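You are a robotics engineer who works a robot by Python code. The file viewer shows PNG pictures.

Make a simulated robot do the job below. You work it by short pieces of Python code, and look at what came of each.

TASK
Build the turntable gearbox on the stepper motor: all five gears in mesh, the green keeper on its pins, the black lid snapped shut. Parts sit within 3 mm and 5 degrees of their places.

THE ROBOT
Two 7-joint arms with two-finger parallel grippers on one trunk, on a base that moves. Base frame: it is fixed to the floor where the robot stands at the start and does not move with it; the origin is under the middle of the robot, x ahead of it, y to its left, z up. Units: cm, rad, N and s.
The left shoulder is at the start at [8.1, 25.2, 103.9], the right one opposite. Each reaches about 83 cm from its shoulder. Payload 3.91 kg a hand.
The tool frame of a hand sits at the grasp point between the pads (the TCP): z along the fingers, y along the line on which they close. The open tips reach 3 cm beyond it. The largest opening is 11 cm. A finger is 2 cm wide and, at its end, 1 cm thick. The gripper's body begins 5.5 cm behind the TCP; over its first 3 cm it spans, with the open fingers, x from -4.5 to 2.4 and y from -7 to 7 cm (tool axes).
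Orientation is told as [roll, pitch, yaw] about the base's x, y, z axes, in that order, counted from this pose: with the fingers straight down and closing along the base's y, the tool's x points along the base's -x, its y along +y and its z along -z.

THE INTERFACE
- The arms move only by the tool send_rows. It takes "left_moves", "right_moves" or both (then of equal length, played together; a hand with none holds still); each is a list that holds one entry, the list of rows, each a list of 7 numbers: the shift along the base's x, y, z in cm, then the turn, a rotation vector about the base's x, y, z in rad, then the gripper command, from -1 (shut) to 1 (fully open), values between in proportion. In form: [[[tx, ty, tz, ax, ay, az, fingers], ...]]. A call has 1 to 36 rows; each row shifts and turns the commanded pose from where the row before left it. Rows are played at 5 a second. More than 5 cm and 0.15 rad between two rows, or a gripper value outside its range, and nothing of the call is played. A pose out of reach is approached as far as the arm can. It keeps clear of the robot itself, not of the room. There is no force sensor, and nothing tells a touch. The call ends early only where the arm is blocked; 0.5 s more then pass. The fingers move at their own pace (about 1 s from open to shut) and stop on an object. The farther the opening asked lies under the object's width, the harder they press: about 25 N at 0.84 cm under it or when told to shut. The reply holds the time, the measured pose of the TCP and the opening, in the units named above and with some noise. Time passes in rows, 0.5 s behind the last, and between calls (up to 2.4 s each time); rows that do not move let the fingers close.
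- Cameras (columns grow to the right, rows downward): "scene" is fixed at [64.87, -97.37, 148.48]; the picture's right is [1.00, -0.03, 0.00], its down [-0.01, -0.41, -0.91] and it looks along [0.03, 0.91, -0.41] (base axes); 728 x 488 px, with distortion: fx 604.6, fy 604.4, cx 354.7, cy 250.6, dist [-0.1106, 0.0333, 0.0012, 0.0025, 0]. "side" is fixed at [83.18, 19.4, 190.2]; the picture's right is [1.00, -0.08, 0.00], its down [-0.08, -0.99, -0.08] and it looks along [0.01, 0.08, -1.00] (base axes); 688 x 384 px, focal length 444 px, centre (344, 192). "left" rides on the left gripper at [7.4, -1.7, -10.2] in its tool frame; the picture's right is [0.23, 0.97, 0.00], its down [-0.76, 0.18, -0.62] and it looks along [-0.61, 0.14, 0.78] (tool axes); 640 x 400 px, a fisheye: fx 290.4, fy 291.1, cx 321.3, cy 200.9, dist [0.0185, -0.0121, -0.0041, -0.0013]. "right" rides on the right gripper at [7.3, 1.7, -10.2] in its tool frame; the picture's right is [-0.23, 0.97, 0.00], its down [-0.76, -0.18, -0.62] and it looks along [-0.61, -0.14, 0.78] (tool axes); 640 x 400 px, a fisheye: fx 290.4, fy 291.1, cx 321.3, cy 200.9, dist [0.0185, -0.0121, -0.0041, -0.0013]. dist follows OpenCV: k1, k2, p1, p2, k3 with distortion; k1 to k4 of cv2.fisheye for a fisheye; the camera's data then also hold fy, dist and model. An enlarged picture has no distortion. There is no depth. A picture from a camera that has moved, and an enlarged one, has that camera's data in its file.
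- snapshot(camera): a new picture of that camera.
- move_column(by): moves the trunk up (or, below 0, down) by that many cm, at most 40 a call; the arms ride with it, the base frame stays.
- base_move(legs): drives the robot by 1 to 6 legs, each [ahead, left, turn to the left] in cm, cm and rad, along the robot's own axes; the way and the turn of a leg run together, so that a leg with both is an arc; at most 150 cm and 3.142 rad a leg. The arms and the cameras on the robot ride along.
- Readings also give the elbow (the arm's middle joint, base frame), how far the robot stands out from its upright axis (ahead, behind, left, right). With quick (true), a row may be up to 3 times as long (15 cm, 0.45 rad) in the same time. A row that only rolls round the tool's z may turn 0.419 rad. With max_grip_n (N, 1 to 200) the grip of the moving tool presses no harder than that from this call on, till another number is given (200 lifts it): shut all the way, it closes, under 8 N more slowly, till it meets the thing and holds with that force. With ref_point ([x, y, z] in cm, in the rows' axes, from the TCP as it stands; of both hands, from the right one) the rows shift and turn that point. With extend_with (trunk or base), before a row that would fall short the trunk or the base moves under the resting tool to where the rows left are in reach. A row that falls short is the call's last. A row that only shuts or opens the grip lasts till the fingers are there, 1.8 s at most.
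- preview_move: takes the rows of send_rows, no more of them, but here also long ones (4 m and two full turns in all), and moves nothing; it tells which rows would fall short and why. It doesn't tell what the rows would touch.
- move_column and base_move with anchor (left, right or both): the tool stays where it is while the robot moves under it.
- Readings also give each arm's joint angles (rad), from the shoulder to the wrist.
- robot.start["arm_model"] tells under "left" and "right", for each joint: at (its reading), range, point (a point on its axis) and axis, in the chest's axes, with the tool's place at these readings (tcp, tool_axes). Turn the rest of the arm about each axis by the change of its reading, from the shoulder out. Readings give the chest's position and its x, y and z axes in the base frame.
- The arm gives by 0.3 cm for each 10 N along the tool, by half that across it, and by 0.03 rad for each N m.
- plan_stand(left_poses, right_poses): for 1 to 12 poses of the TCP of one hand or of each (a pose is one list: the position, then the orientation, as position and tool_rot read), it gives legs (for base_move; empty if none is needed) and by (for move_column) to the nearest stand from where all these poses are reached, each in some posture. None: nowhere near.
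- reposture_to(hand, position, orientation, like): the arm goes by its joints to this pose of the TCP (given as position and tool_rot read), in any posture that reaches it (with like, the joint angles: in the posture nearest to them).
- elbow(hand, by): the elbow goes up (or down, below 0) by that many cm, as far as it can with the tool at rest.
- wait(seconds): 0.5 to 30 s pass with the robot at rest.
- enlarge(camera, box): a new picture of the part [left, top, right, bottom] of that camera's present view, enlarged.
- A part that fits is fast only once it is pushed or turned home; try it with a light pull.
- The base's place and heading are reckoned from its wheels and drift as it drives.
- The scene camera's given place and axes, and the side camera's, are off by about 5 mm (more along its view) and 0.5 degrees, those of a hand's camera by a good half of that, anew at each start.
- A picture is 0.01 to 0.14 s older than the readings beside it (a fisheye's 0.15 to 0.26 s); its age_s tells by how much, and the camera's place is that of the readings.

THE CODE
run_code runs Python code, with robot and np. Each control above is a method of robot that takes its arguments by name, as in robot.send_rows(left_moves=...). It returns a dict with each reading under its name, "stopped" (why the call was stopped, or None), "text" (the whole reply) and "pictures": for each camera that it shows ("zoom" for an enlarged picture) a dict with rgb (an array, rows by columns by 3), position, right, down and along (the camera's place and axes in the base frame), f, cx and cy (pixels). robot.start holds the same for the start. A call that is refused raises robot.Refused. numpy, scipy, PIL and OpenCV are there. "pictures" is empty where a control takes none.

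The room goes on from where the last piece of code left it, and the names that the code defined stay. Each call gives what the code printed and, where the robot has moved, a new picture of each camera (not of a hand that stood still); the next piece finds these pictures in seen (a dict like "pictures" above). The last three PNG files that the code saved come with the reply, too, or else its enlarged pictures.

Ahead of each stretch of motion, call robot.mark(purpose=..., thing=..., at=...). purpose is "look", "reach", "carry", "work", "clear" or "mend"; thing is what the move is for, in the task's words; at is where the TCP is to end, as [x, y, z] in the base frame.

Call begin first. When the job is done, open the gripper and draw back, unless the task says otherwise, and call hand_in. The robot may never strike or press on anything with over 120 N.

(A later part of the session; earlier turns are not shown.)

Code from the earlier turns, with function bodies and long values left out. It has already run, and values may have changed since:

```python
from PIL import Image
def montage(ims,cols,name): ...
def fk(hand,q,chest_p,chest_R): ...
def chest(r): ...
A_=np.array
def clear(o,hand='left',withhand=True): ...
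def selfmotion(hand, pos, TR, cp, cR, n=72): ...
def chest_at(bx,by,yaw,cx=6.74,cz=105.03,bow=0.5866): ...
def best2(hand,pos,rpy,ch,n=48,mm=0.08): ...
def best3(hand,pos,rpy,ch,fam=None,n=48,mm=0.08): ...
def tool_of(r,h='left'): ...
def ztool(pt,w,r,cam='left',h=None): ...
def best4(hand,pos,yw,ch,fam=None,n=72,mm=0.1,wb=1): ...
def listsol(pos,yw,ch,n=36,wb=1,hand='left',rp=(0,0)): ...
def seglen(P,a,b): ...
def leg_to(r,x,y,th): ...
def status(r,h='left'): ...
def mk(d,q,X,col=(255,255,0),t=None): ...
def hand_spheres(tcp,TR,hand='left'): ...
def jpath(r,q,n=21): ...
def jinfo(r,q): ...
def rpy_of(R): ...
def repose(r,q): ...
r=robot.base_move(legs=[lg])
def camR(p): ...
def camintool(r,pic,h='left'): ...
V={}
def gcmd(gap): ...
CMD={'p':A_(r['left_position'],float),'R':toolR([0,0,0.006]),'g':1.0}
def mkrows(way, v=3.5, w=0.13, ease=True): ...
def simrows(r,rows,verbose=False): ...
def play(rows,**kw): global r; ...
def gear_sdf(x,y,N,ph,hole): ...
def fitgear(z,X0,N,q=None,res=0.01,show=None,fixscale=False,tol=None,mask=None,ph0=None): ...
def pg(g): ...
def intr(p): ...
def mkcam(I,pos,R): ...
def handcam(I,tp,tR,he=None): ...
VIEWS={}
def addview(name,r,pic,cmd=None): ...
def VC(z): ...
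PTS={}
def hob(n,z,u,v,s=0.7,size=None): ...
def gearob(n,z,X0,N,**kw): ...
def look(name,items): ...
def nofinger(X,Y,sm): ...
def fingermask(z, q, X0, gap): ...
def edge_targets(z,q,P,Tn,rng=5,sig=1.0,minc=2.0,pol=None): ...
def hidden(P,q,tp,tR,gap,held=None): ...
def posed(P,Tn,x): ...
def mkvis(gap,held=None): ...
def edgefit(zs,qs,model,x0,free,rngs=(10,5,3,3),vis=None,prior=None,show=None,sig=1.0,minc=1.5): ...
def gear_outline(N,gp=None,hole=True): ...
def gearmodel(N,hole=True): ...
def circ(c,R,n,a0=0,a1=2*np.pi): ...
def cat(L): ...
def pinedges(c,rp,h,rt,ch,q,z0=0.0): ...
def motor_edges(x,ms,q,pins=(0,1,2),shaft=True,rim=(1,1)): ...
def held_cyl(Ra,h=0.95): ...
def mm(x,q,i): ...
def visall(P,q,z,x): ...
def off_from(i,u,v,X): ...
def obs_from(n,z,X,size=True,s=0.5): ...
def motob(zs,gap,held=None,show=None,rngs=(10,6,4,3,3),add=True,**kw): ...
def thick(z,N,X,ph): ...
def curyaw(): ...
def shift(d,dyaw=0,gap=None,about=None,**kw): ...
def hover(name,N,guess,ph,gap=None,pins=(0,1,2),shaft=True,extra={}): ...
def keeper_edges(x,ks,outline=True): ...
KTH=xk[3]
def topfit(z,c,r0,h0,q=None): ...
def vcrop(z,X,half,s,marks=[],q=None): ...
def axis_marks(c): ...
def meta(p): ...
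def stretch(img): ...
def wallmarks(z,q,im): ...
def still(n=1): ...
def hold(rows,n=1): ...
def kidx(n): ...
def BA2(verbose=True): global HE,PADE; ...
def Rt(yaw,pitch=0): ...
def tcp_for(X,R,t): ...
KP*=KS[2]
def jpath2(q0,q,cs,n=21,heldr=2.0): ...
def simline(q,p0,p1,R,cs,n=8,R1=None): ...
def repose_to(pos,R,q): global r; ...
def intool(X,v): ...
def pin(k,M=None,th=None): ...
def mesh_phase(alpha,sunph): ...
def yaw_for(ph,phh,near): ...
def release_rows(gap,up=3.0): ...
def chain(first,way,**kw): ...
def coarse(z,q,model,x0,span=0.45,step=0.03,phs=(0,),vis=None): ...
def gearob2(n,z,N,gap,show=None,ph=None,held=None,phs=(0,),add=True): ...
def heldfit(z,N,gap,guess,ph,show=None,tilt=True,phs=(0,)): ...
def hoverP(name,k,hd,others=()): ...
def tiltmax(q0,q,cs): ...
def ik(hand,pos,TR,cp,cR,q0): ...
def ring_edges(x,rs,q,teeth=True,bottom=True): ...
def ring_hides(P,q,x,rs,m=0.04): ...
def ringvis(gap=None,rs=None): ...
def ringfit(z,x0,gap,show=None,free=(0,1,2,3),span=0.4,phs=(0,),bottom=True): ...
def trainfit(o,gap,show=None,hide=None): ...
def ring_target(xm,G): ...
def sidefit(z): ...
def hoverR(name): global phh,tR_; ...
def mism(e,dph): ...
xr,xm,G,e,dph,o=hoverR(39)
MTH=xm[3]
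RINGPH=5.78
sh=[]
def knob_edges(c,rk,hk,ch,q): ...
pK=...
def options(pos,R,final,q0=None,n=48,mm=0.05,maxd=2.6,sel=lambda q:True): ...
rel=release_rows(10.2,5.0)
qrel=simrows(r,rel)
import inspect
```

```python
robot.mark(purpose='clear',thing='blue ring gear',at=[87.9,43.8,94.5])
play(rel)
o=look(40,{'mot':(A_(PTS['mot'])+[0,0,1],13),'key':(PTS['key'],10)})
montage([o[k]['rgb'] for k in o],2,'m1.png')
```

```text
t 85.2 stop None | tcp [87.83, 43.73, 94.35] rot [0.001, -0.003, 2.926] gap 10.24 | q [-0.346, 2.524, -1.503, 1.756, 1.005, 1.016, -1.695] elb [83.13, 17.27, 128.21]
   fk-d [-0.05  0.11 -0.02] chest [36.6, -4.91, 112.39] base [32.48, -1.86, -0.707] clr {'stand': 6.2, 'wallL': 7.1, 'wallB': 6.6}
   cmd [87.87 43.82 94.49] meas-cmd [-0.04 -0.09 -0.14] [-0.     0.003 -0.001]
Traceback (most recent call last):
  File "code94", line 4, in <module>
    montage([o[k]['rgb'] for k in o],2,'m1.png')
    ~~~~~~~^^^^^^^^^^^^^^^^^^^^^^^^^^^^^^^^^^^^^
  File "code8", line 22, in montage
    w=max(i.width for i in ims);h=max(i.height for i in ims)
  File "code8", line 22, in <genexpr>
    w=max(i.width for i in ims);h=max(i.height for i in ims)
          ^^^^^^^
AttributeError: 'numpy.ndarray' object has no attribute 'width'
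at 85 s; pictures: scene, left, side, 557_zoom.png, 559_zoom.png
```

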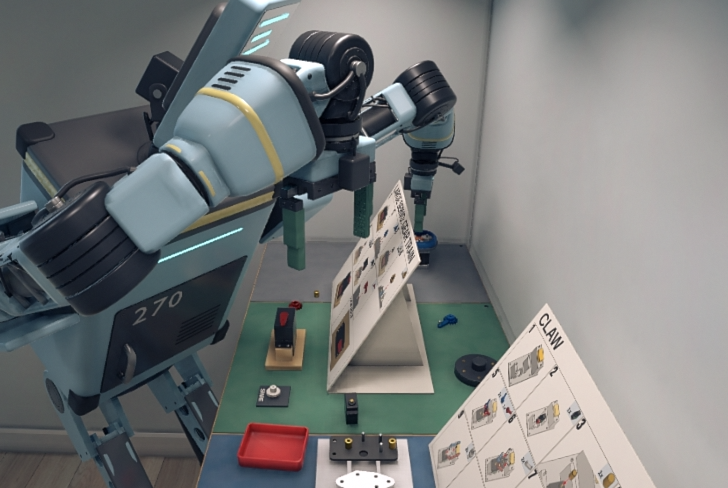

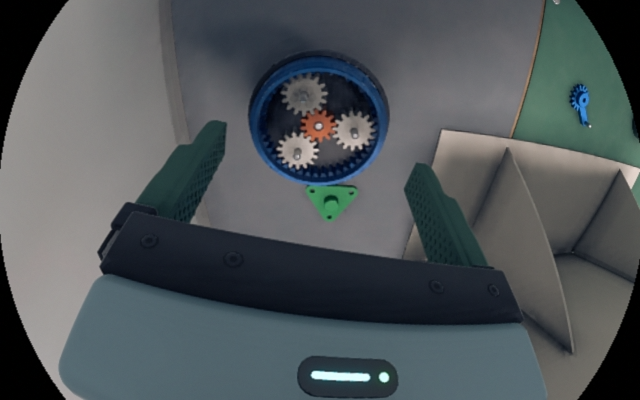

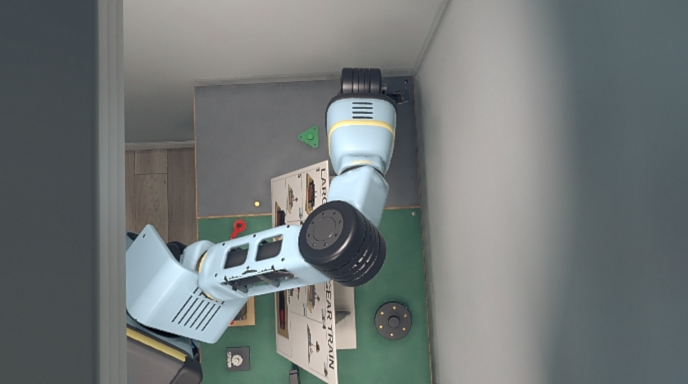

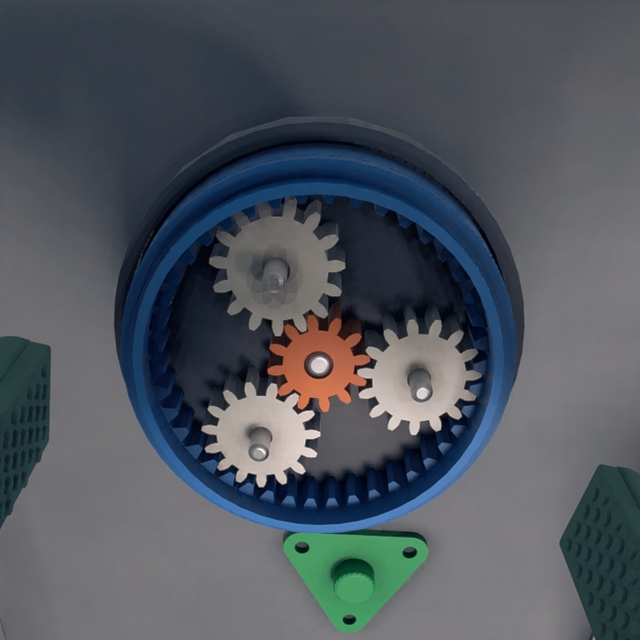

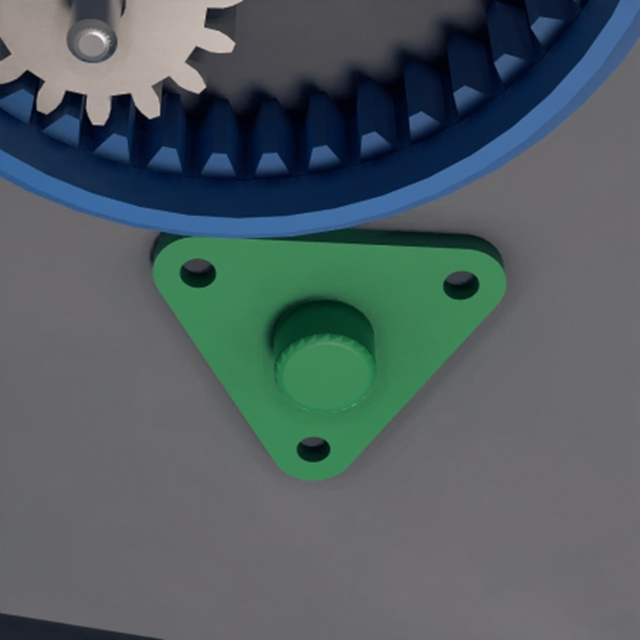

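```python
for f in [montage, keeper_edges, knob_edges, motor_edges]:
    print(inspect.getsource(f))
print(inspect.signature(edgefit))
pK=A_([76.25,42.65,83.8])
for yaw in (180,165,150):
    print('yaw',yaw)
    RK=Rt(yaw,0)
    opts=options([84,43.5,95],RK,[[76.5,42.7,91],pK],maxd=3.5,mm=0.02,sel=lambda q:q[5]>0 and q[4]<0.3)
```

```text
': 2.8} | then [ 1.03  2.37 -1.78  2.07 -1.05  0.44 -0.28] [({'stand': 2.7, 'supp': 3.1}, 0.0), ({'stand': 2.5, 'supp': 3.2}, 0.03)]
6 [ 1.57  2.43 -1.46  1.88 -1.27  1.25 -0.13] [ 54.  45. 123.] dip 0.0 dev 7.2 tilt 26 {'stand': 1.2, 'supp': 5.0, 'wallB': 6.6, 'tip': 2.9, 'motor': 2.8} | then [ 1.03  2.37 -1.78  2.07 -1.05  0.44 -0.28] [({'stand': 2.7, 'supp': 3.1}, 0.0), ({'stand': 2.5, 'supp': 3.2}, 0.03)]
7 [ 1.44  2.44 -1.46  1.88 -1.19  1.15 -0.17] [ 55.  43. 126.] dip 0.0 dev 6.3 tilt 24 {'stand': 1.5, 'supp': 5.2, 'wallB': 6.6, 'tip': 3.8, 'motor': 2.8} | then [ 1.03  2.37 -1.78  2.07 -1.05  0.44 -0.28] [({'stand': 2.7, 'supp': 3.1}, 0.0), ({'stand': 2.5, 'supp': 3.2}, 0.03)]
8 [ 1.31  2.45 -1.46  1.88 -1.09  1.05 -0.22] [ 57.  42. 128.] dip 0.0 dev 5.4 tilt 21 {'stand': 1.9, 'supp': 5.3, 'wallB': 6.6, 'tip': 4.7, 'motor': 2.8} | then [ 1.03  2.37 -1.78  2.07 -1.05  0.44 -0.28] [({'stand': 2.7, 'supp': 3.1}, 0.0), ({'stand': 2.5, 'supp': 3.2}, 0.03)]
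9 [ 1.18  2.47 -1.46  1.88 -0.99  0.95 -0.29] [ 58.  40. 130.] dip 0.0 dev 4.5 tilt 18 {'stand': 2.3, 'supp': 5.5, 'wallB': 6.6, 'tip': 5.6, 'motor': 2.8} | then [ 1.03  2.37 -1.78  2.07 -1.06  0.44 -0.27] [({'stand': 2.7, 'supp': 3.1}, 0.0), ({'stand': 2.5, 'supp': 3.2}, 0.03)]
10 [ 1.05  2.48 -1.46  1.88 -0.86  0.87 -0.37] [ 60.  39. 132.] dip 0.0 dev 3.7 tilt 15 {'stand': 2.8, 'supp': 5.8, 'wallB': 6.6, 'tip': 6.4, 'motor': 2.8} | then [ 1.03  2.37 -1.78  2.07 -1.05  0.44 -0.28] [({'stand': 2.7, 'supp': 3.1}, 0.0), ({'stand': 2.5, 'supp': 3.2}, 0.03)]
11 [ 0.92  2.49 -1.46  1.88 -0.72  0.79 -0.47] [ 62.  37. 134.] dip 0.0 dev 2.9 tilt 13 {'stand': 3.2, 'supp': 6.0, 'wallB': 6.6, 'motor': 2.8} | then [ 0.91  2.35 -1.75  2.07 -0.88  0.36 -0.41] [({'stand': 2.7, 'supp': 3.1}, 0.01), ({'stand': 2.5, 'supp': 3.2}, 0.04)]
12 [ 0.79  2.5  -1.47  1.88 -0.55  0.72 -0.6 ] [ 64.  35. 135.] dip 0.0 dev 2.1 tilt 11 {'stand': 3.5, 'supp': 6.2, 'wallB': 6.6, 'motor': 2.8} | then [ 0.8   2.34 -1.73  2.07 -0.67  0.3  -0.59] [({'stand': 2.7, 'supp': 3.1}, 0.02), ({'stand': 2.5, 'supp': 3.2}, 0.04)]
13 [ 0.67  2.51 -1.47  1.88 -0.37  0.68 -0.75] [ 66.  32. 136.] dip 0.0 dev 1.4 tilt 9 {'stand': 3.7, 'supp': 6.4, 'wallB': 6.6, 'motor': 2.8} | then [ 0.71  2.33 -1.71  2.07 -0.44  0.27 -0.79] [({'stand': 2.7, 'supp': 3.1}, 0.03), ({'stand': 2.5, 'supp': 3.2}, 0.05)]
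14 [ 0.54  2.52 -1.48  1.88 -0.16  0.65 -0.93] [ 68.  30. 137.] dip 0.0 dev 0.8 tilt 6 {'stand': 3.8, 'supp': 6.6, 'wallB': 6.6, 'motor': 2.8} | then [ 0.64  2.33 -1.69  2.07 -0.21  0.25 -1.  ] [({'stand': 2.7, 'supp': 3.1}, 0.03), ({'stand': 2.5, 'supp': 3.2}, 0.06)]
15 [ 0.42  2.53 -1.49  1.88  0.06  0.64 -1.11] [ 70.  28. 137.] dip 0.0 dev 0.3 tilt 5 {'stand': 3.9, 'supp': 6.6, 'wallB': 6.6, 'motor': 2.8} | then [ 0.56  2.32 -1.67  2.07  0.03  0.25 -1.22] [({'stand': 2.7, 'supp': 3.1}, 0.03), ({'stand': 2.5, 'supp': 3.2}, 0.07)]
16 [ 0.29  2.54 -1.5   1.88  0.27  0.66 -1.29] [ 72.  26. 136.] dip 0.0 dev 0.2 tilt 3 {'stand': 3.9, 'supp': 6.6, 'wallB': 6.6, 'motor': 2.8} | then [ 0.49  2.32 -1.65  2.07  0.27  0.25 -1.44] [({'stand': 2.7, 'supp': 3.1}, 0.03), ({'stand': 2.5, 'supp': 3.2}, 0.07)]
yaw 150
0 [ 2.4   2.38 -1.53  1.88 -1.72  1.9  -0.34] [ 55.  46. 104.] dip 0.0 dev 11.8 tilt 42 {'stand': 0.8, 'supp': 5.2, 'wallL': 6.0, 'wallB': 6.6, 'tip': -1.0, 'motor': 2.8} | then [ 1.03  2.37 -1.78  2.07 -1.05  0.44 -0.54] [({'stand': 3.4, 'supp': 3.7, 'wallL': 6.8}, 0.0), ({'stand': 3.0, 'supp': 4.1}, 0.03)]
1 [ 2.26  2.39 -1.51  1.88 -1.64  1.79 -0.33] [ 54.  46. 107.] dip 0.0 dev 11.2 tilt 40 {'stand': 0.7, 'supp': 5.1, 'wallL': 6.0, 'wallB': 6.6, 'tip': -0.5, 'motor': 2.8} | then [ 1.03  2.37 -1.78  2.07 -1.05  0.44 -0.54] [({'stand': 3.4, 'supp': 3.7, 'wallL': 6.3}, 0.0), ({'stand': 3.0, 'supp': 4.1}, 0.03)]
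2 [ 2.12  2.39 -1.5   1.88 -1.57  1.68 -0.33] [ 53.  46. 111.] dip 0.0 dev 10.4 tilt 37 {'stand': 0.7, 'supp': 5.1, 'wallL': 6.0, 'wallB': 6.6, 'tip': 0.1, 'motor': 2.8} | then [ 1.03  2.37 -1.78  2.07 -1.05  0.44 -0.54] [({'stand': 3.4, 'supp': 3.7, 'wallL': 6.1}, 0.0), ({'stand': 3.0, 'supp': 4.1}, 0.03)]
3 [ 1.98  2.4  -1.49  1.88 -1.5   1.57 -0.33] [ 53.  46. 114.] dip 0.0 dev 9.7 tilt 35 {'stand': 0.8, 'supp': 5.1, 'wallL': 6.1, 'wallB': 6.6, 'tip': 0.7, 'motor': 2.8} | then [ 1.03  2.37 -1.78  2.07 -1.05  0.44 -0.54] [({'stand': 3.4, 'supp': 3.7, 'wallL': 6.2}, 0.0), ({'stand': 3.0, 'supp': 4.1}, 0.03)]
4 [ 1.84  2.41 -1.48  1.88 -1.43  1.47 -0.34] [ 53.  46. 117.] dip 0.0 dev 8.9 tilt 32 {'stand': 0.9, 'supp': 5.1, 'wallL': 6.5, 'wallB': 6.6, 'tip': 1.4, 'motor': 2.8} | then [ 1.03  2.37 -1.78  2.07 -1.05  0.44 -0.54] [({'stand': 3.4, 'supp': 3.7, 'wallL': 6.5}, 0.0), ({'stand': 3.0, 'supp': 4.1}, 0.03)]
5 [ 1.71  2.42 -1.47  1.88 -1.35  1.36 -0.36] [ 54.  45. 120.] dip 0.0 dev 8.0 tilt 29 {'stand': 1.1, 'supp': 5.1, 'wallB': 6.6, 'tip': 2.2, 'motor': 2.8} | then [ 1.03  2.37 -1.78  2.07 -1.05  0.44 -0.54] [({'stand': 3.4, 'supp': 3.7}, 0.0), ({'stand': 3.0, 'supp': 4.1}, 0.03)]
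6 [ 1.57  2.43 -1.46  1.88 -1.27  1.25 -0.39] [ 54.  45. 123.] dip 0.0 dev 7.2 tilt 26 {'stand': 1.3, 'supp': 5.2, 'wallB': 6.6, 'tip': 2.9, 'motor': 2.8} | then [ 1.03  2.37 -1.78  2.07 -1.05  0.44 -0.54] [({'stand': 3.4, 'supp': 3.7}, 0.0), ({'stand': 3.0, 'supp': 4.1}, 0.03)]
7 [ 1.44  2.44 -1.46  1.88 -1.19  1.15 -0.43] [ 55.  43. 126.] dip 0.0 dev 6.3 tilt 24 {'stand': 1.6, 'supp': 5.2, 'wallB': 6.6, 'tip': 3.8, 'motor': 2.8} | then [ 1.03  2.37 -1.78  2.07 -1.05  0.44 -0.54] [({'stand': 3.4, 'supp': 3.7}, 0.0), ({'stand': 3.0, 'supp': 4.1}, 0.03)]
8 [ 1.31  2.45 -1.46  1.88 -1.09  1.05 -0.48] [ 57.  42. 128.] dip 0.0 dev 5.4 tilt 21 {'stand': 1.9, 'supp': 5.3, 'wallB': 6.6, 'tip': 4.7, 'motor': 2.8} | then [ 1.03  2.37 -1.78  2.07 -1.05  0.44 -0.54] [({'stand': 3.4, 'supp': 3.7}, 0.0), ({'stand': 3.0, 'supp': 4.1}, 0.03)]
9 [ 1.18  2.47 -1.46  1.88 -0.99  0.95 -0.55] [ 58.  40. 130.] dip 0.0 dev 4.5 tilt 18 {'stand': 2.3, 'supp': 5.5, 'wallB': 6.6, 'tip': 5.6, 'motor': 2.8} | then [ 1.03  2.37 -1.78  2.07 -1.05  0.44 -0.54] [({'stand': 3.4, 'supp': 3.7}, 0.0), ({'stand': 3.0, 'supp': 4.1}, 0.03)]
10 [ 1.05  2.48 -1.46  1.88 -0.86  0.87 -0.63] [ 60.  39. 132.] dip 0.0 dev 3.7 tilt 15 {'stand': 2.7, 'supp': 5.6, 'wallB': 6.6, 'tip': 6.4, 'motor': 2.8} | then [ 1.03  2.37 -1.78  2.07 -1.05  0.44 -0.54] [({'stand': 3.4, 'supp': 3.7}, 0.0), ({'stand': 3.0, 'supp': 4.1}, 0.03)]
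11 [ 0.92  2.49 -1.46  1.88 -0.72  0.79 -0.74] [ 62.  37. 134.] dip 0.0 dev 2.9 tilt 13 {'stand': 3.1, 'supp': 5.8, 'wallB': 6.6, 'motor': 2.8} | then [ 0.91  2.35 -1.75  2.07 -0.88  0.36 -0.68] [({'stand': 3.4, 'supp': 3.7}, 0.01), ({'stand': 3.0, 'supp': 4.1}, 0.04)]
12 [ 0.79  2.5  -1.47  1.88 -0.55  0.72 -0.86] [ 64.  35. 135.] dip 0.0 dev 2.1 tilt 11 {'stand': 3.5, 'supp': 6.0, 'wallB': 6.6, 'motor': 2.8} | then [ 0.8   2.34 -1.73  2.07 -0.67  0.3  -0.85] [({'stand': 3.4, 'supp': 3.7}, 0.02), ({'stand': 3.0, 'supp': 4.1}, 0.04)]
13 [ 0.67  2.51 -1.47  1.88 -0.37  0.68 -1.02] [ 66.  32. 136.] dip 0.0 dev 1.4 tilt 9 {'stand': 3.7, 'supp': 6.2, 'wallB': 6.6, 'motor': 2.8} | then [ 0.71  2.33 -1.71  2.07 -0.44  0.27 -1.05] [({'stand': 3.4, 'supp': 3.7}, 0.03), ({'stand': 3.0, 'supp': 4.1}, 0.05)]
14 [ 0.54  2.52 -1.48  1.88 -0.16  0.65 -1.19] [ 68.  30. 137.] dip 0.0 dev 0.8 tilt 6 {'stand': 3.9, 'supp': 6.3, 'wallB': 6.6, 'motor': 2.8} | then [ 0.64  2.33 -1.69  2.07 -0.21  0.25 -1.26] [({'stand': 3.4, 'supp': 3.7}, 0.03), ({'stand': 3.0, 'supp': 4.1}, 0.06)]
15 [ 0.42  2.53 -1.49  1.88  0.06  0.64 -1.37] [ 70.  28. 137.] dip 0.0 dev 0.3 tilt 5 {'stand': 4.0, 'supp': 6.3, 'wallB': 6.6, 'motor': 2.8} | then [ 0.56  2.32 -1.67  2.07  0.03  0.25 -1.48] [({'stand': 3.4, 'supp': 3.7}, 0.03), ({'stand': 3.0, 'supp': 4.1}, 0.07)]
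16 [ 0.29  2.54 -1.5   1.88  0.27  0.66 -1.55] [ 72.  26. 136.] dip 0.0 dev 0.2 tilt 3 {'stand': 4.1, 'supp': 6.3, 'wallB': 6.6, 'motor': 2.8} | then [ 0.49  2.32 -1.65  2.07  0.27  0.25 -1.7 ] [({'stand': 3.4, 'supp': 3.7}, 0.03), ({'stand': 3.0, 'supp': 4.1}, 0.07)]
at 85 s; pictures: none, as the robot has not moved
```

```python
z=V['key',40];q=VC(z);S=[]
def kvis(gap,ringhide=True):
    v0=mkvis(gap)
    def vis(P,q,z,x):
        ok=v0(P,q,z,x)
        for zz in (86.2,87.0,87.95):
            t=(zz-q['position'][2])/(P[:,2]-q['position'][2]);Q=q['position'][:2]+(P[:,:2]-q['position'][:2])*t[:,None]
            ok&=np.linalg.norm(Q-PTS['mot'][:2],axis=1)>(4.95 if zz<86.5 else 4.55)
        return ok
    return vis
km=lambda x,q,i:keeper_edges(x,KP)
x0=coarse(z,q,km,np.r_[PTS['key'],KTH,0,0],span=0.6,step=0.04,phs=(-2,0,2),vis=kvis(10.2))
xk,inf=edgefit([z],[q],km,x0,[0,1,2,3],vis=kvis(10.2),show=S,rngs=(6,4,3,3))
print(xk[:3],np.degrees(xk[3]),inf)
xr=ringfit(V['mot',40],np.r_[PTS['mot'],np.radians(RINGPH),0,0],10.2,show=S,bottom=False)
montage(S,2,'m1.png')
RK=Rt(147.7,0)
for W in ([77,43,92],[79,43.3,93.5],[81,43.5,94]):
    print(W)
    opts=options(W,RK,[[76.3,42.7,87],pK],maxd=3.5,mm=0.02,sel=lambda q:q[5]>0 and -0.9<q[4]<0.5)
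```

```text
[76.018 42.573 80.515] -62.295810730662566 {'n': 154, 'med': np.float64(0.09), 'sg': array([0.008, 0.001, 0.01 , 0.001])}
ring [87.623 43.967 86.32 ] ph 5.78 tilt [0. 0.] in tool [-0.104 -0.181  8.088] 681 0.13
[77, 43, 92]
0 [ 0.55  2.54 -1.64  2.08 -0.02  0.46 -1.47] [ 67.  30. 137.] dip 0.0 dev 2.1 tilt 5 {'stand': 3.9, 'supp': 4.4, 'wallL': 6.9, 'wallB': 6.6, 'motor': 2.8} | then [ 0.58  2.32 -1.67  2.07 -0.02  0.25 -1.48] [({'stand': 3.1, 'supp': 4.4}, 0.04), ({'stand': 3.1, 'supp': 4.7}, 0.16)]
1 [ 0.41  2.54 -1.64  2.08  0.28  0.47 -1.73] [ 70.  28. 137.] dip 0.0 dev 1.8 tilt 3 {'stand': 3.9, 'supp': 4.4, 'wallL': 6.8, 'wallB': 6.6, 'motor': 2.7} | then [ 0.48  2.32 -1.65  2.07  0.29  0.25 -1.76] [({'stand': 3.1, 'supp': 4.4}, 0.04), ({'stand': 3.1, 'supp': 4.7}, 0.17)]
[79, 43.3, 93.5]
[81, 43.5, 94]
0 [ 0.99  2.53 -1.53  1.97 -0.8   0.75 -0.75] [ 59.  37. 134.] dip 0.0 dev 2.5 tilt 13 {'stand': 3.0, 'supp': 4.9, 'wallB': 6.6, 'motor': 2.5} | then [ 0.95  2.36 -1.76  2.07 -0.95  0.39 -0.66] [({'stand': 3.1, 'supp': 4.0}, 0.04), ({'stand': 3.1, 'supp': 4.7}, 0.12)]
1 [ 0.86  2.53 -1.54  1.97 -0.64  0.68 -0.88] [ 61.  35. 135.] dip 0.0 dev 1.8 tilt 11 {'stand': 3.4, 'supp': 4.9, 'wallB': 6.6, 'motor': 2.5} | then [ 0.83  2.35 -1.74  2.07 -0.74  0.32 -0.83] [({'stand': 3.1, 'supp': 4.0}, 0.04), ({'stand': 3.1, 'supp': 4.7}, 0.14)]
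2 [ 0.74  2.54 -1.54  1.97 -0.44  0.62 -1.04] [ 64.  33. 136.] dip 0.0 dev 1.4 tilt 9 {'stand': 3.7, 'supp': 4.9, 'wallB': 6.6, 'motor': 2.5} | then [ 0.74  2.34 -1.71  2.07 -0.51  0.28 -1.04] [({'stand': 3.1, 'supp': 4.0}, 0.04), ({'stand': 3.1, 'supp': 4.7}, 0.15)]
3 [ 0.61  2.54 -1.55  1.97 -0.22  0.58 -1.22] [ 66.  31. 137.] dip 0.0 dev 1.1 tilt 7 {'stand': 3.9, 'supp': 4.9, 'wallB': 6.6, 'motor': 2.5} | then [ 0.65  2.33 -1.69  2.07 -0.26  0.25 -1.26] [({'stand': 3.1, 'supp': 4.0}, 0.04), ({'stand': 3.1, 'supp': 4.7}, 0.16)]
4 [ 0.48  2.54 -1.55  1.97  0.02  0.57 -1.43] [ 69.  29. 137.] dip 0.0 dev 0.9 tilt 5 {'stand': 4.0, 'supp': 4.9, 'wallB': 6.6, 'motor': 2.5} | then [ 0.57  2.32 -1.67  2.07  0.    0.25 -1.5 ] [({'stand': 3.1, 'supp': 4.0}, 0.04), ({'stand': 3.1, 'supp': 4.7}, 0.16)]
5 [ 0.35  2.54 -1.56  1.97  0.26  0.59 -1.63] [ 71.  27. 137.] dip 0.0 dev 0.8 tilt 3 {'stand': 4.0, 'supp': 4.9, 'wallB': 6.6, 'motor': 2.5} | then [ 0.49  2.32 -1.65  2.07  0.26  0.25 -1.73] [({'stand': 3.1, 'supp': 4.0}, 0.04), ({'stand': 3.1, 'supp': 4.7}, 0.17)]
6 [ 0.23  2.54 -1.57  1.97  0.47  0.63 -1.82] [ 73.  25. 136.] dip 0.0 dev 0.7 tilt 2 {'stand': 4.0, 'supp': 4.9, 'wallB': 6.6, 'motor': 2.5} | then [ 0.4   2.31 -1.62  2.07  0.51  0.28 -1.96] [({'stand': 3.1, 'supp': 4.0}, 0.04), ({'stand': 3.1, 'supp': 4.7}, 0.17)]
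at 85 s; pictures: m1.png
```

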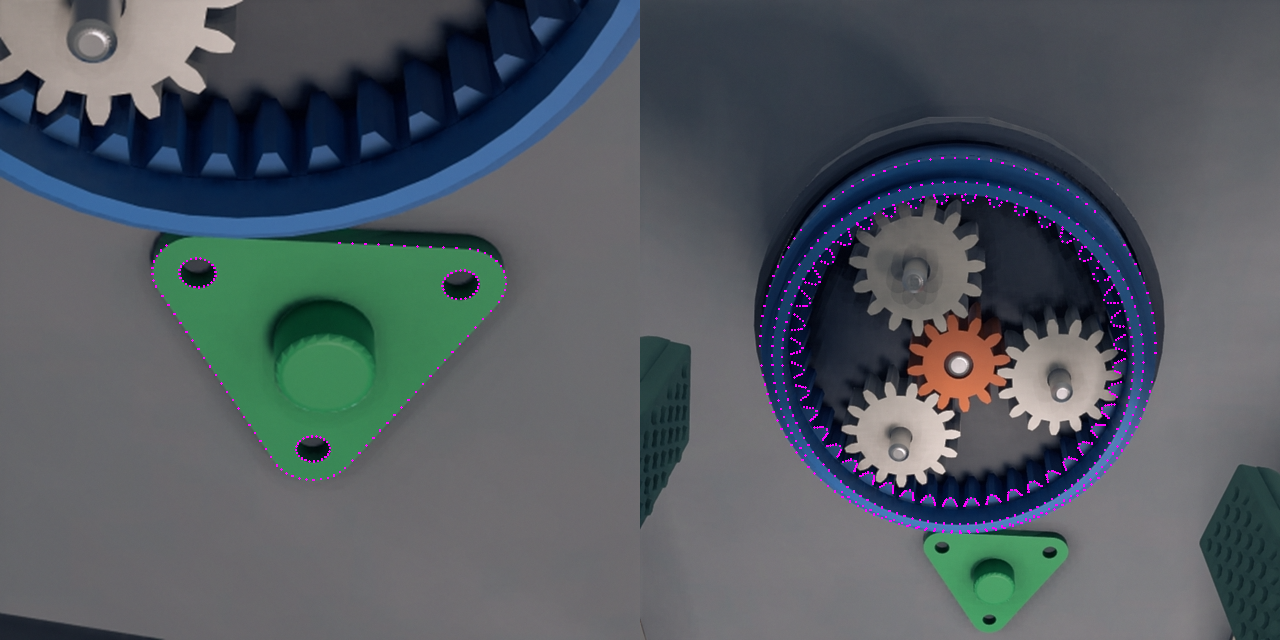

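```python
W=A_([76.6,42.8,90.5])
opts=options(W,RK,[[76.3,42.7,87],pK],maxd=3.5,mm=0.02,sel=lambda q:q[5]>0 and -0.9<q[4]<0.5)
q0=A_(r['left_joint angles']);cs=chest(r)
for qq in opts[:]:
    print('opt',qq.round(2))
    for t in np.linspace(0,1,9):
        o=fk('left',q0+(qq-q0)*t,*cs)
        tips=[o[0]+o[1]@[0,s*5.6,3] for s in(1,-1)]
        print('  ',o[0].round(1),[ (round(np.linalg.norm(a[:2]-PTS['mot'][:2]),1),round(a[2],1)) for a in tips])
    break
```

```text
0 [ 0.92  2.54 -1.67  2.1  -0.76  0.54 -0.82] [ 60.  36. 135.] dip 0.0 dev 4.0 tilt 12 {'stand': 3.6, 'supp': 4.4, 'wallL': 6.9, 'wallB': 6.6, 'motor': 2.8} | then [ 0.87  2.35 -1.75  2.07 -0.82  0.34 -0.76] [({'stand': 3.1, 'supp': 4.4}, 0.04), ({'stand': 3.1, 'supp': 4.7}, 0.13)]
1 [ 0.78  2.53 -1.66  2.1  -0.54  0.47 -1.02] [ 63.  34. 136.] dip 0.0 dev 3.6 tilt 10 {'stand': 3.6, 'supp': 4.4, 'wallL': 6.7, 'wallB': 6.6, 'motor': 2.8} | then [ 0.76  2.34 -1.72  2.07 -0.56  0.28 -0.99] [({'stand': 3.1, 'supp': 4.4}, 0.05), ({'stand': 3.1, 'supp': 4.7}, 0.15)]
2 [ 0.65  2.52 -1.65  2.1  -0.25  0.42 -1.27] [ 65.  32. 136.] dip 0.0 dev 3.0 tilt 8 {'stand': 3.6, 'supp': 4.4, 'wallL': 6.6, 'wallB': 6.6, 'motor': 2.8} | then [ 0.65  2.33 -1.69  2.07 -0.26  0.25 -1.26] [({'stand': 3.1, 'supp': 4.4}, 0.06), ({'stand': 3.1, 'supp': 4.7}, 0.16)]
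3 [ 0.51  2.51 -1.65  2.1   0.08  0.41 -1.56] [ 68.  30. 136.] dip 0.0 dev 2.5 tilt 5 {'stand': 3.6, 'supp': 4.4, 'wallL': 6.6, 'wallB': 6.6, 'motor': 2.6} | then [ 0.55  2.32 -1.66  2.07  0.08  0.25 -1.57] [({'stand': 3.1, 'supp': 4.4}, 0.07), ({'stand': 3.1, 'supp': 4.7}, 0.16)]
4 [ 0.38  2.5  -1.64  2.1   0.39  0.44 -1.84] [ 71.  28. 136.] dip 0.0 dev 2.0 tilt 3 {'stand': 3.6, 'supp': 4.4, 'wallL': 6.6, 'wallB': 6.6, 'motor': 1.9} | then [ 0.44  2.31 -1.63  2.07  0.41  0.26 -1.86] [({'stand': 3.1, 'supp': 4.4}, 0.08), ({'stand': 3.1, 'supp': 4.7}, 0.17)]
opt [ 0.92  2.54 -1.67  2.1  -0.76  0.54 -0.82]
   [87.8 43.8 94.3] [(np.float64(5.6), np.float64(91.3)), (np.float64(5.6), np.float64(91.3))]
   [84.6 43.7 95. ] [(np.float64(7.3), np.float64(92.2)), (np.float64(5.7), np.float64(91.7))]
   [81.7 43.6 95.3] [(np.float64(9.5), np.float64(92.7)), (np.float64(7.4), np.float64(91.9))]
   [79.2 43.7 95.3] [(np.float64(11.8), np.float64(92.8)), (np.float64(9.4), np.float64(91.8))]
   [77.2 43.9 94.8] [(np.float64(13.7), np.float64(92.5)), (np.float64(11.0), np.float64(91.4))]
   [75.9 44.  94.1] [(np.float64(15.2), np.float64(91.7)), (np.float64(11.9), np.float64(90.6))]
   [75.3 43.9 93. ] [(np.float64(15.9), np.float64(90.5)), (np.float64(11.9), np.float64(89.6))]
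   [75.6 43.6 91.7] [(np.float64(15.9), np.float64(89.0)), (np.float64(10.9), np.float64(88.5))]
   [76.6 42.8 90.5] [(np.float64(15.3), np.float64(87.5)), (np.float64(8.9), np.float64(87.5))]
at 85 s; pictures: none, as the robot has not moved
```

```python
robot.mark(purpose='reach',thing='green keeper',at=[76.25,42.65,83.7])
repose_to(W,RK,opts[2])
o=look(41,{'key':(PTS['key'],9)})
z=o['key'];q=VC(z);S=[];vs=mkvis(10.2)
x0=coarse(z,q,km,np.r_[PTS['key'],KTH,0,0],span=0.6,step=0.04,phs=(-2,0,2),vis=vs)
xk,inf=edgefit([z],[q],km,x0,[0,1,2,3],vis=vs,show=S,rngs=(6,4,3,3))
print(xk[:3],np.degrees(xk[3]),inf,'in tool',intool(xk[:3],41))
montage(S,1,'m1.png')
```

```text
t 88.1 stop None | tcp [76.58, 42.75, 90.6] rot [0.001, 0.001, 2.574] gap 10.24 | q [0.654, 2.517, -1.658, 2.098, -0.251, 0.424, -1.272] elb [65.47, 32.46, 136.27]
   fk-d [-0.07  0.03 -0.17] chest [36.65, -4.97, 112.32] base [32.49, -1.85, -0.707] clr {'stand': 3.6, 'supp': 4.5}
   meas-cmd [-0.02 -0.05  0.1 ] [-0.001 -0.    -0.004]
[76.144 42.552 80.357] -62.32132758186114 {'n': 168, 'med': np.float64(0.07), 'sg': array([0.002, 0.001, 0.007, 0.   ])} in tool [-0.138  0.374 10.179]
at 88 s; pictures: scene, left, side, m1.png
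```

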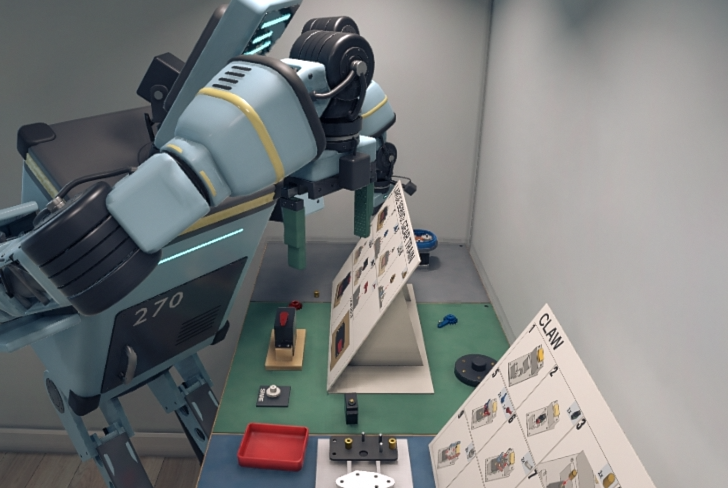

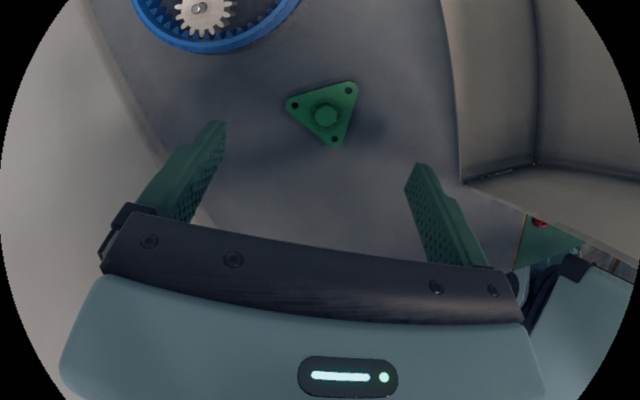

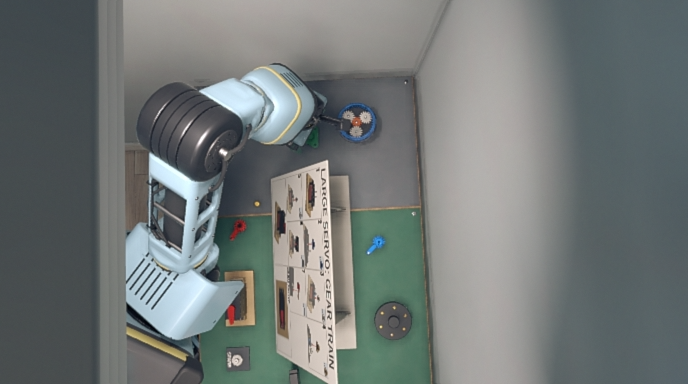

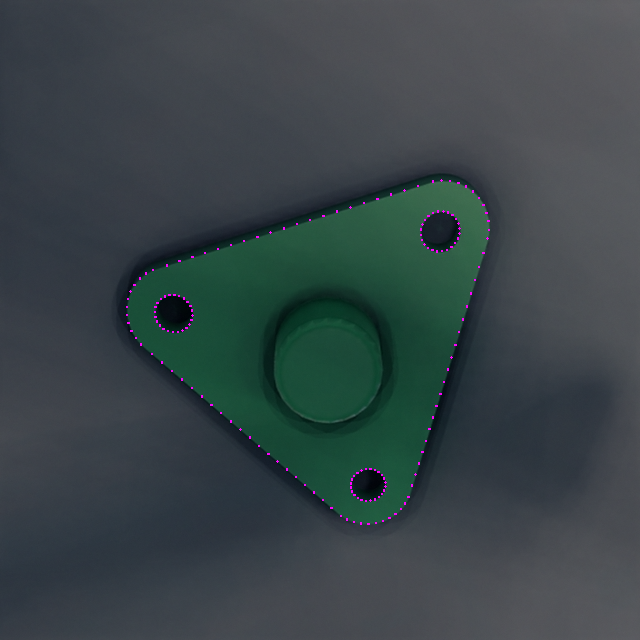

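```python
tk=intool(xk[:3],41)
pG=CMD['p']+CMD['R']@(tk-A_([0,0,3.38]))
print(pG, tcp_for(xk[:3],RK,[0,0,3.38]))
rows=hold(mkrows([(pG+[0,0,2.0],RK,3.4),(pG,RK,3.0)],v=1.6),2)
simrows(r,rows)
print(np.round(rows,2))
pv=robot.preview_move(left_moves=[rows]);print(pv['text'][:400])
```

```text
[76.284 42.558 83.701] [76.144 42.552 83.737]
sim end q [ 0.65  2.33 -1.69  2.08 -0.26  0.25 -1.26] elb [ 68.8  35.3 131.7] worst {'stand': 3.0, 'supp': 4.3} jmargin 0.06 rows 8
[[-0.04 -0.03 -0.65  0.    0.    0.    0.69]
 [-0.1  -0.07 -1.45  0.    0.    0.    0.31]
 [-0.1  -0.07 -1.45  0.    0.    0.   -0.06]
 [-0.08 -0.06 -1.45  0.    0.    0.   -0.39]
 [ 0.    0.   -1.16  0.    0.    0.   -0.43]
 [ 0.    0.   -0.65  0.    0.    0.   -0.45]
 [ 0.    0.    0.    0.    0.    0.   -0.45]
 [ 0.    0.    0.    0.    0.    0.   -0.45]]
every row is in reach
at 88 s; pictures: scene, side
```

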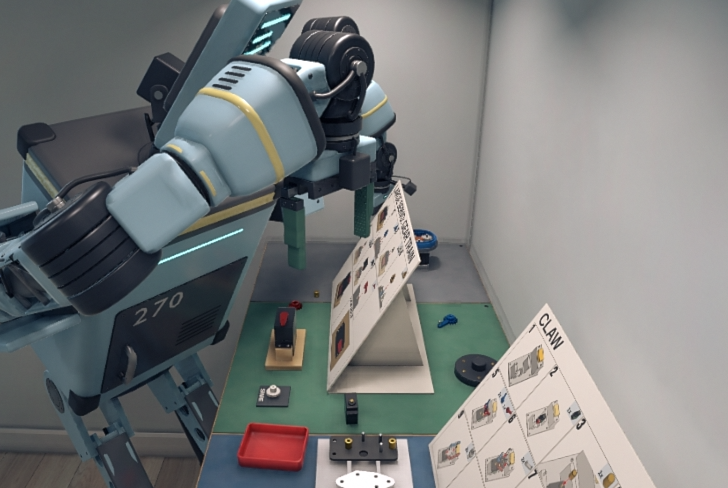

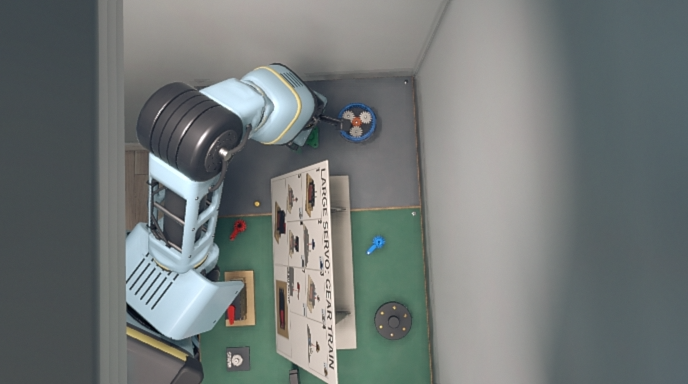

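```python
pG=A_([76.21,42.555,83.72])
rows=hold(mkrows([(pG+[0,0,2.0],RK,3.4),(pG,RK,3.0)],v=1.6),2)
play(rows)
def keepfit(z,x0,gap,S=None,free=(0,1,2,3),span=0.4,phs=(-2,0,2)):
    q=VC(z);v0=mkvis(gap)
    def vs(P,q,z,x):
        ok=v0(P,q,z,x)
        for zz in np.arange(0.05,1.06,0.1):
            t=(x[2]+zz-q['position'][2])/(P[:,2]-q['position'][2]);Q=q['position'][:2]+(P[:,:2]-q['position'][:2])*t[:,None]
            ok&=np.linalg.norm(Q-x[:2],axis=1)>0.88
        return ok
    x0=coarse(z,q,km,x0,span=span,step=0.04,phs=phs,vis=vs)
    x,inf=edgefit([z],[q],km,x0,list(free),vis=vs,show=S,rngs=(6,4,3,3))
    print('keeper',x[:3],'ph %.2f'%(np.degrees(x[3])%120),'tilt',np.degrees(x[4:6]).round(2),inf['n'],inf['med'],'in tool',intool(x[:3],z['view']));return x
o=look(42,{'key':(xk[:3],7.5)});S=[]
xk2=keepfit(o['key'],xk,r['left_finger_gap'],S)
montage(S,1,'m1.png')
```

```text
t 89.9 stop None | tcp [76.22, 42.48, 83.88] rot [0.002, -0.003, 2.581] gap 2.95 | q [0.653, 2.33, -1.693, 2.077, -0.264, 0.251, -1.251] elb [68.89, 35.08, 131.85]
   fk-d [-0.05  0.14 -0.09] chest [36.64, -4.97, 112.32] base [32.49, -1.85, -0.707] clr {'stand': 3.0, 'supp': 5.4}
   cmd [76.21 42.56 83.72] meas-cmd [ 0.01 -0.08  0.16] [-0.     0.004  0.003]
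keeper [76.13  42.399 80.422] ph 57.66 tilt [0. 0.] 106 0.11 in tool [0.11  0.037 3.399]
at 90 s; pictures: scene, left, side, m1.png
```

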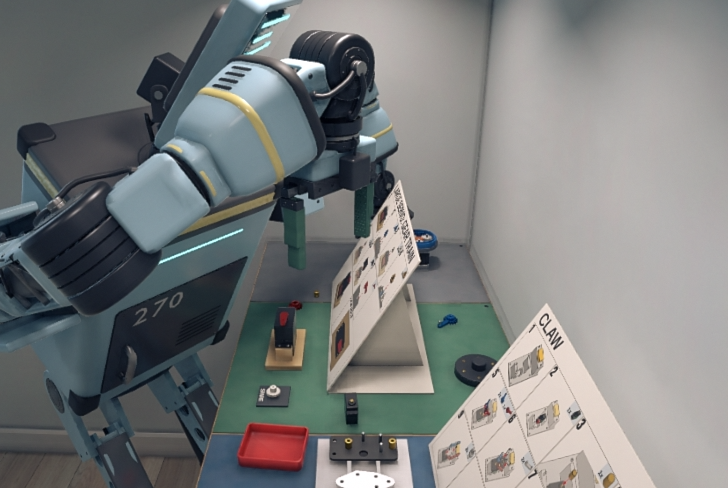

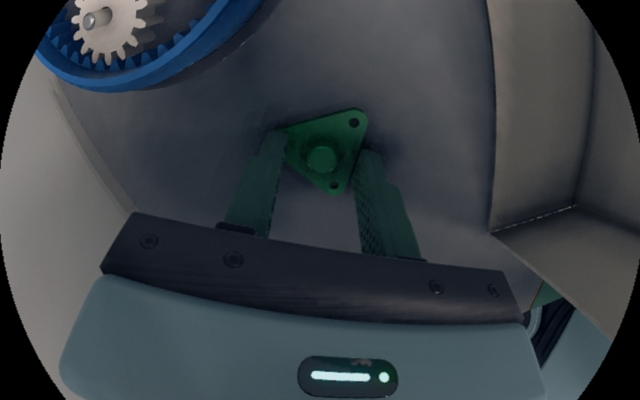

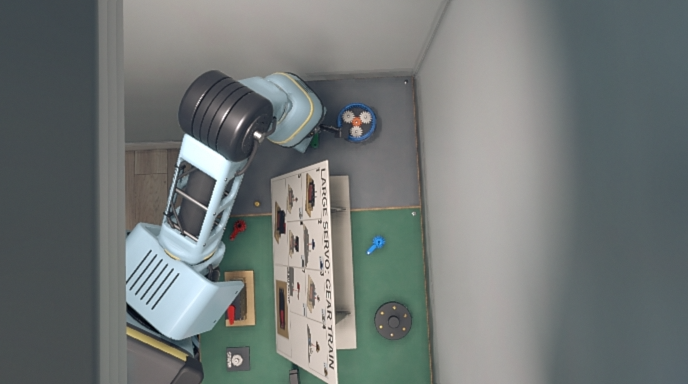

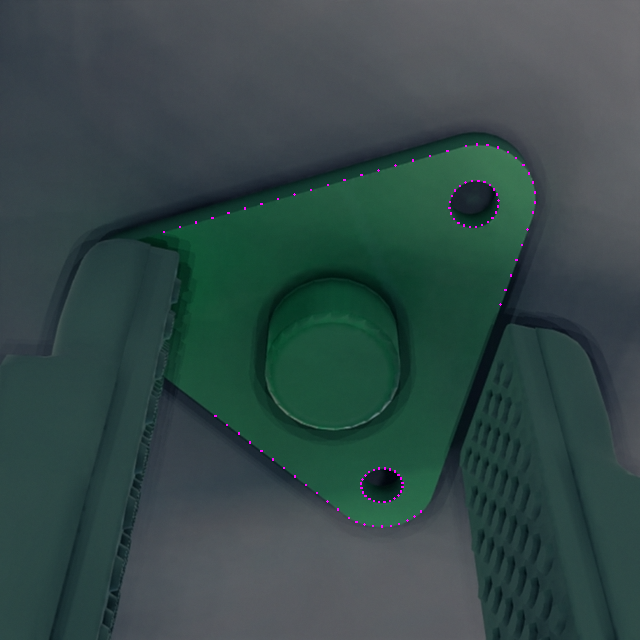

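```python
play([[0,0,0,0,0,0,-1]],max_grip_n=18)
o=look(43,{'key':(xk2[:3],7.5)});S=[]
xk3=keepfit(o['key'],xk2,r['left_finger_gap'],S,free=(0,1,2,3))
xk3t=keepfit(o['key'],xk3,r['left_finger_gap'],None,free=(0,1,2,3,4,5),span=0,phs=(0,))
montage(S,1,'m1.png')
TK=intool(xk3[:3],43)
yawP=147.7+((np.degrees(MTH)-np.degrees(xk3[3])+60)%120-60);print('yawP',yawP)
RPl=Rt(yawP,0)
pH=tcp_for(PTS['mot']+[0,0,1.82+0.4+1.5],RPl,TK);print(pH)
rows=hold(mkrows([(CMD['p']+[0.1,0,2.5],RK,None),([78.3,42.8,92.3],Rt(140),None),([82,43.3,93.4],Rt(128),None),(pH,RPl,None)],v=2.8,w=0.11),2)
simrows(r,rows,True)
print(robot.preview_move(left_moves=[rows])['text'][:300])
```

```text
t 90.7 stop None | tcp [76.33, 42.62, 83.84] rot [0.002, -0.003, 2.581] gap 1.48 | q [0.656, 2.328, -1.695, 2.075, -0.264, 0.253, -1.253] elb [68.46, 35.23, 131.94]
   fk-d [-0.17  0.01 -0.12] chest [36.64, -4.96, 112.32] base [32.49, -1.85, -0.707] clr {'stand': 3.0, 'supp': 5.4}
   cmd [76.21 42.56 83.72] meas-cmd [0.12 0.06 0.12] [-0.     0.004  0.003]
keeper [76.165 42.636 80.418] ph 57.53 tilt [0. 0.] 116 0.06 in tool [ 0.102 -0.007  3.413]
keeper [76.167 42.636 80.424] ph 57.60 tilt [-0.18  0.06] 116 0.06 in tool [ 0.104 -0.008  3.407]
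yawP 113.4206465886669
[87.683 43.99  93.283]
    [76.3 42.6 84.9] [ 0.65  2.36 -1.69  2.09 -0.26  0.28 -1.26] [ 68.  35. 133.] {'stand': 3.0, 'supp': 5.0}
    [76.7 42.6 87.5] [ 0.65  2.44 -1.66  2.09 -0.27  0.35 -1.27] [ 67.  34. 134.] {'stand': 3.1, 'supp': 4.4}
    [77.6 42.7 90.1] [ 0.66  2.5  -1.63  2.08 -0.29  0.43 -1.3 ] [ 66.  33. 136.] {'stand': 3.5, 'supp': 4.3}
    [78.6 42.8 92.4] [ 0.66  2.54 -1.6   2.05 -0.31  0.51 -1.33] [ 65.  32. 137.] {'stand': 4.0, 'supp': 4.4}
    [80.4 43.1 92.9] [ 0.67  2.53 -1.56  2.   -0.34  0.56 -1.38] [ 65.  32. 136.] {'stand': 4.4, 'supp': 4.9}
    [82.4 43.3 93.4] [ 0.68  2.5  -1.52  1.94 -0.37  0.61 -1.43] [ 66.  33. 136.] {'stand': 5.1, 'supp': 5.7}
    [84.7 43.6 93.3] [ 0.68  2.46 -1.47  1.86 -0.4   0.66 -1.49] [ 66.  33. 135.] {'stand': 5.9}
    [86.6 43.9 93.3] [ 0.68  2.42 -1.43  1.8  -0.43  0.7  -1.53] [ 67.  34. 134.] {}
    [87.7 44.  93.3] [ 0.68  2.4  -1.41  1.76 -0.44  0.72 -1.56] [ 68.  34. 134.] {}
    [87.7 44.  93.3] [ 0.68  2.4  -1.41  1.76 -0.44  0.72 -1.56] [ 68.  34. 134.] {}
    [87.7 44.  93.3] [ 0.68  2.4  -1.41  1.76 -0.44  0.72 -1.56] [ 68.  34. 134.] {}
sim end q [ 0.68  2.4  -1.41  1.76 -0.44  0.72 -1.56] elb [ 67.7  34.1 133.6] worst {'stand': 3.0, 'supp': 4.2} jmargin 0.02 rows 11
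every row is in reach
at 91 s; pictures: scene, left, side, m1.png
```

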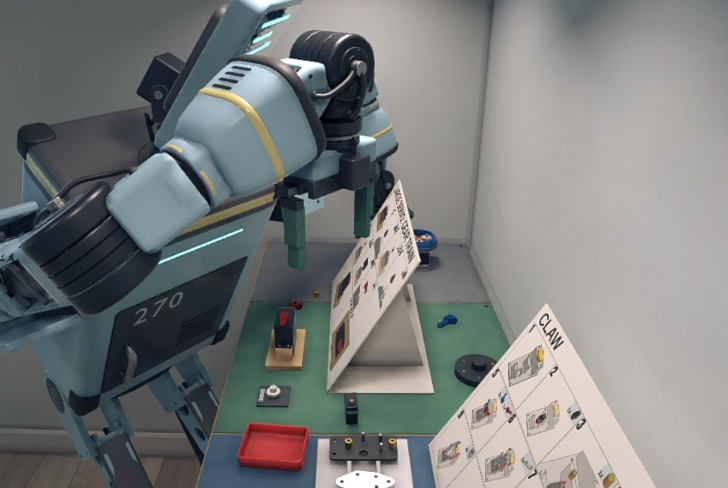

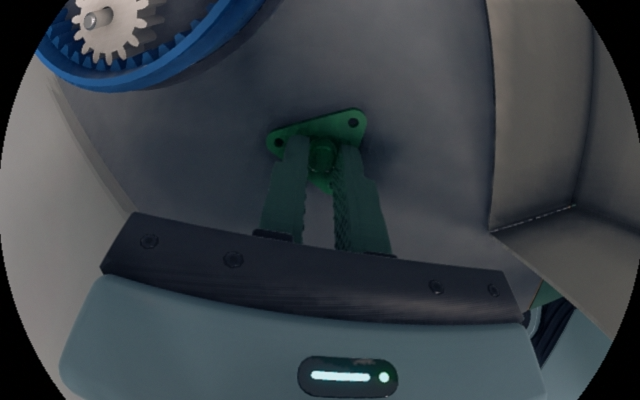

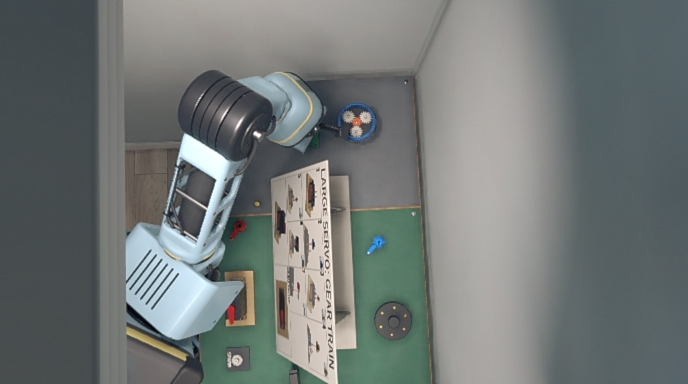

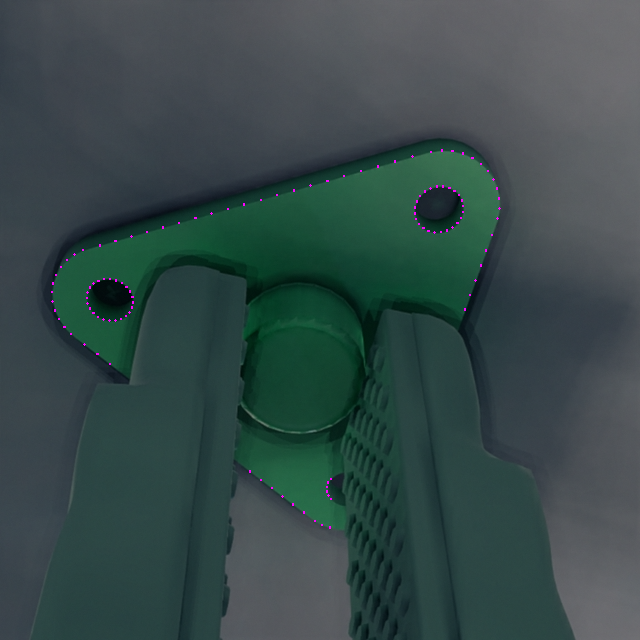

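```python
robot.mark(purpose='carry',thing='green keeper',at=[87.7,44.0,91.0])
play(rows)
def lookM(v):
    return look(v,{'mot':(PTS['mot']+[0,0,1],12),'key':(CMD['p']+CMD['R']@TK,7.5),'pins':(PTS['mot']+[0,0,1.3],8.5)})
o=lookM(44);S=[]
xk4=keepfit(o['key'],np.r_[VIEWS[44]['p']+VIEWS[44]['R']@TK,MTH,0,0],r['left_finger_gap'],S,span=0.16)
montage(S+[Image.fromarray(o[k]['rgb'].astype(np.uint8)) for k in('mot','pins')],3,'m1.png')
```

```text
t 93.1 stop None | tcp [87.76, 44.07, 93.26] rot [0.001, 0.001, 1.978] gap 1.47 | q [0.695, 2.396, -1.414, 1.758, -0.461, 0.723, -1.55] elb [67.55, 34.41, 133.57]
   fk-d [-0.13 -0.04 -0.08] chest [36.64, -4.95, 112.33] base [32.48, -1.85, -0.707] clr {'stand': 7.4, 'supp': 8.9, 'wallL': 9.0}
   cmd [87.68 43.99 93.28] meas-cmd [ 0.08  0.08 -0.02] [-0.001  0.001 -0.002]
keeper [87.654 44.021 89.86 ] ph 23.00 tilt [0. 0.] 116 0.14 in tool [ 0.099 -0.006  3.423]
at 93 s; pictures: scene, left, side, m1.png
```

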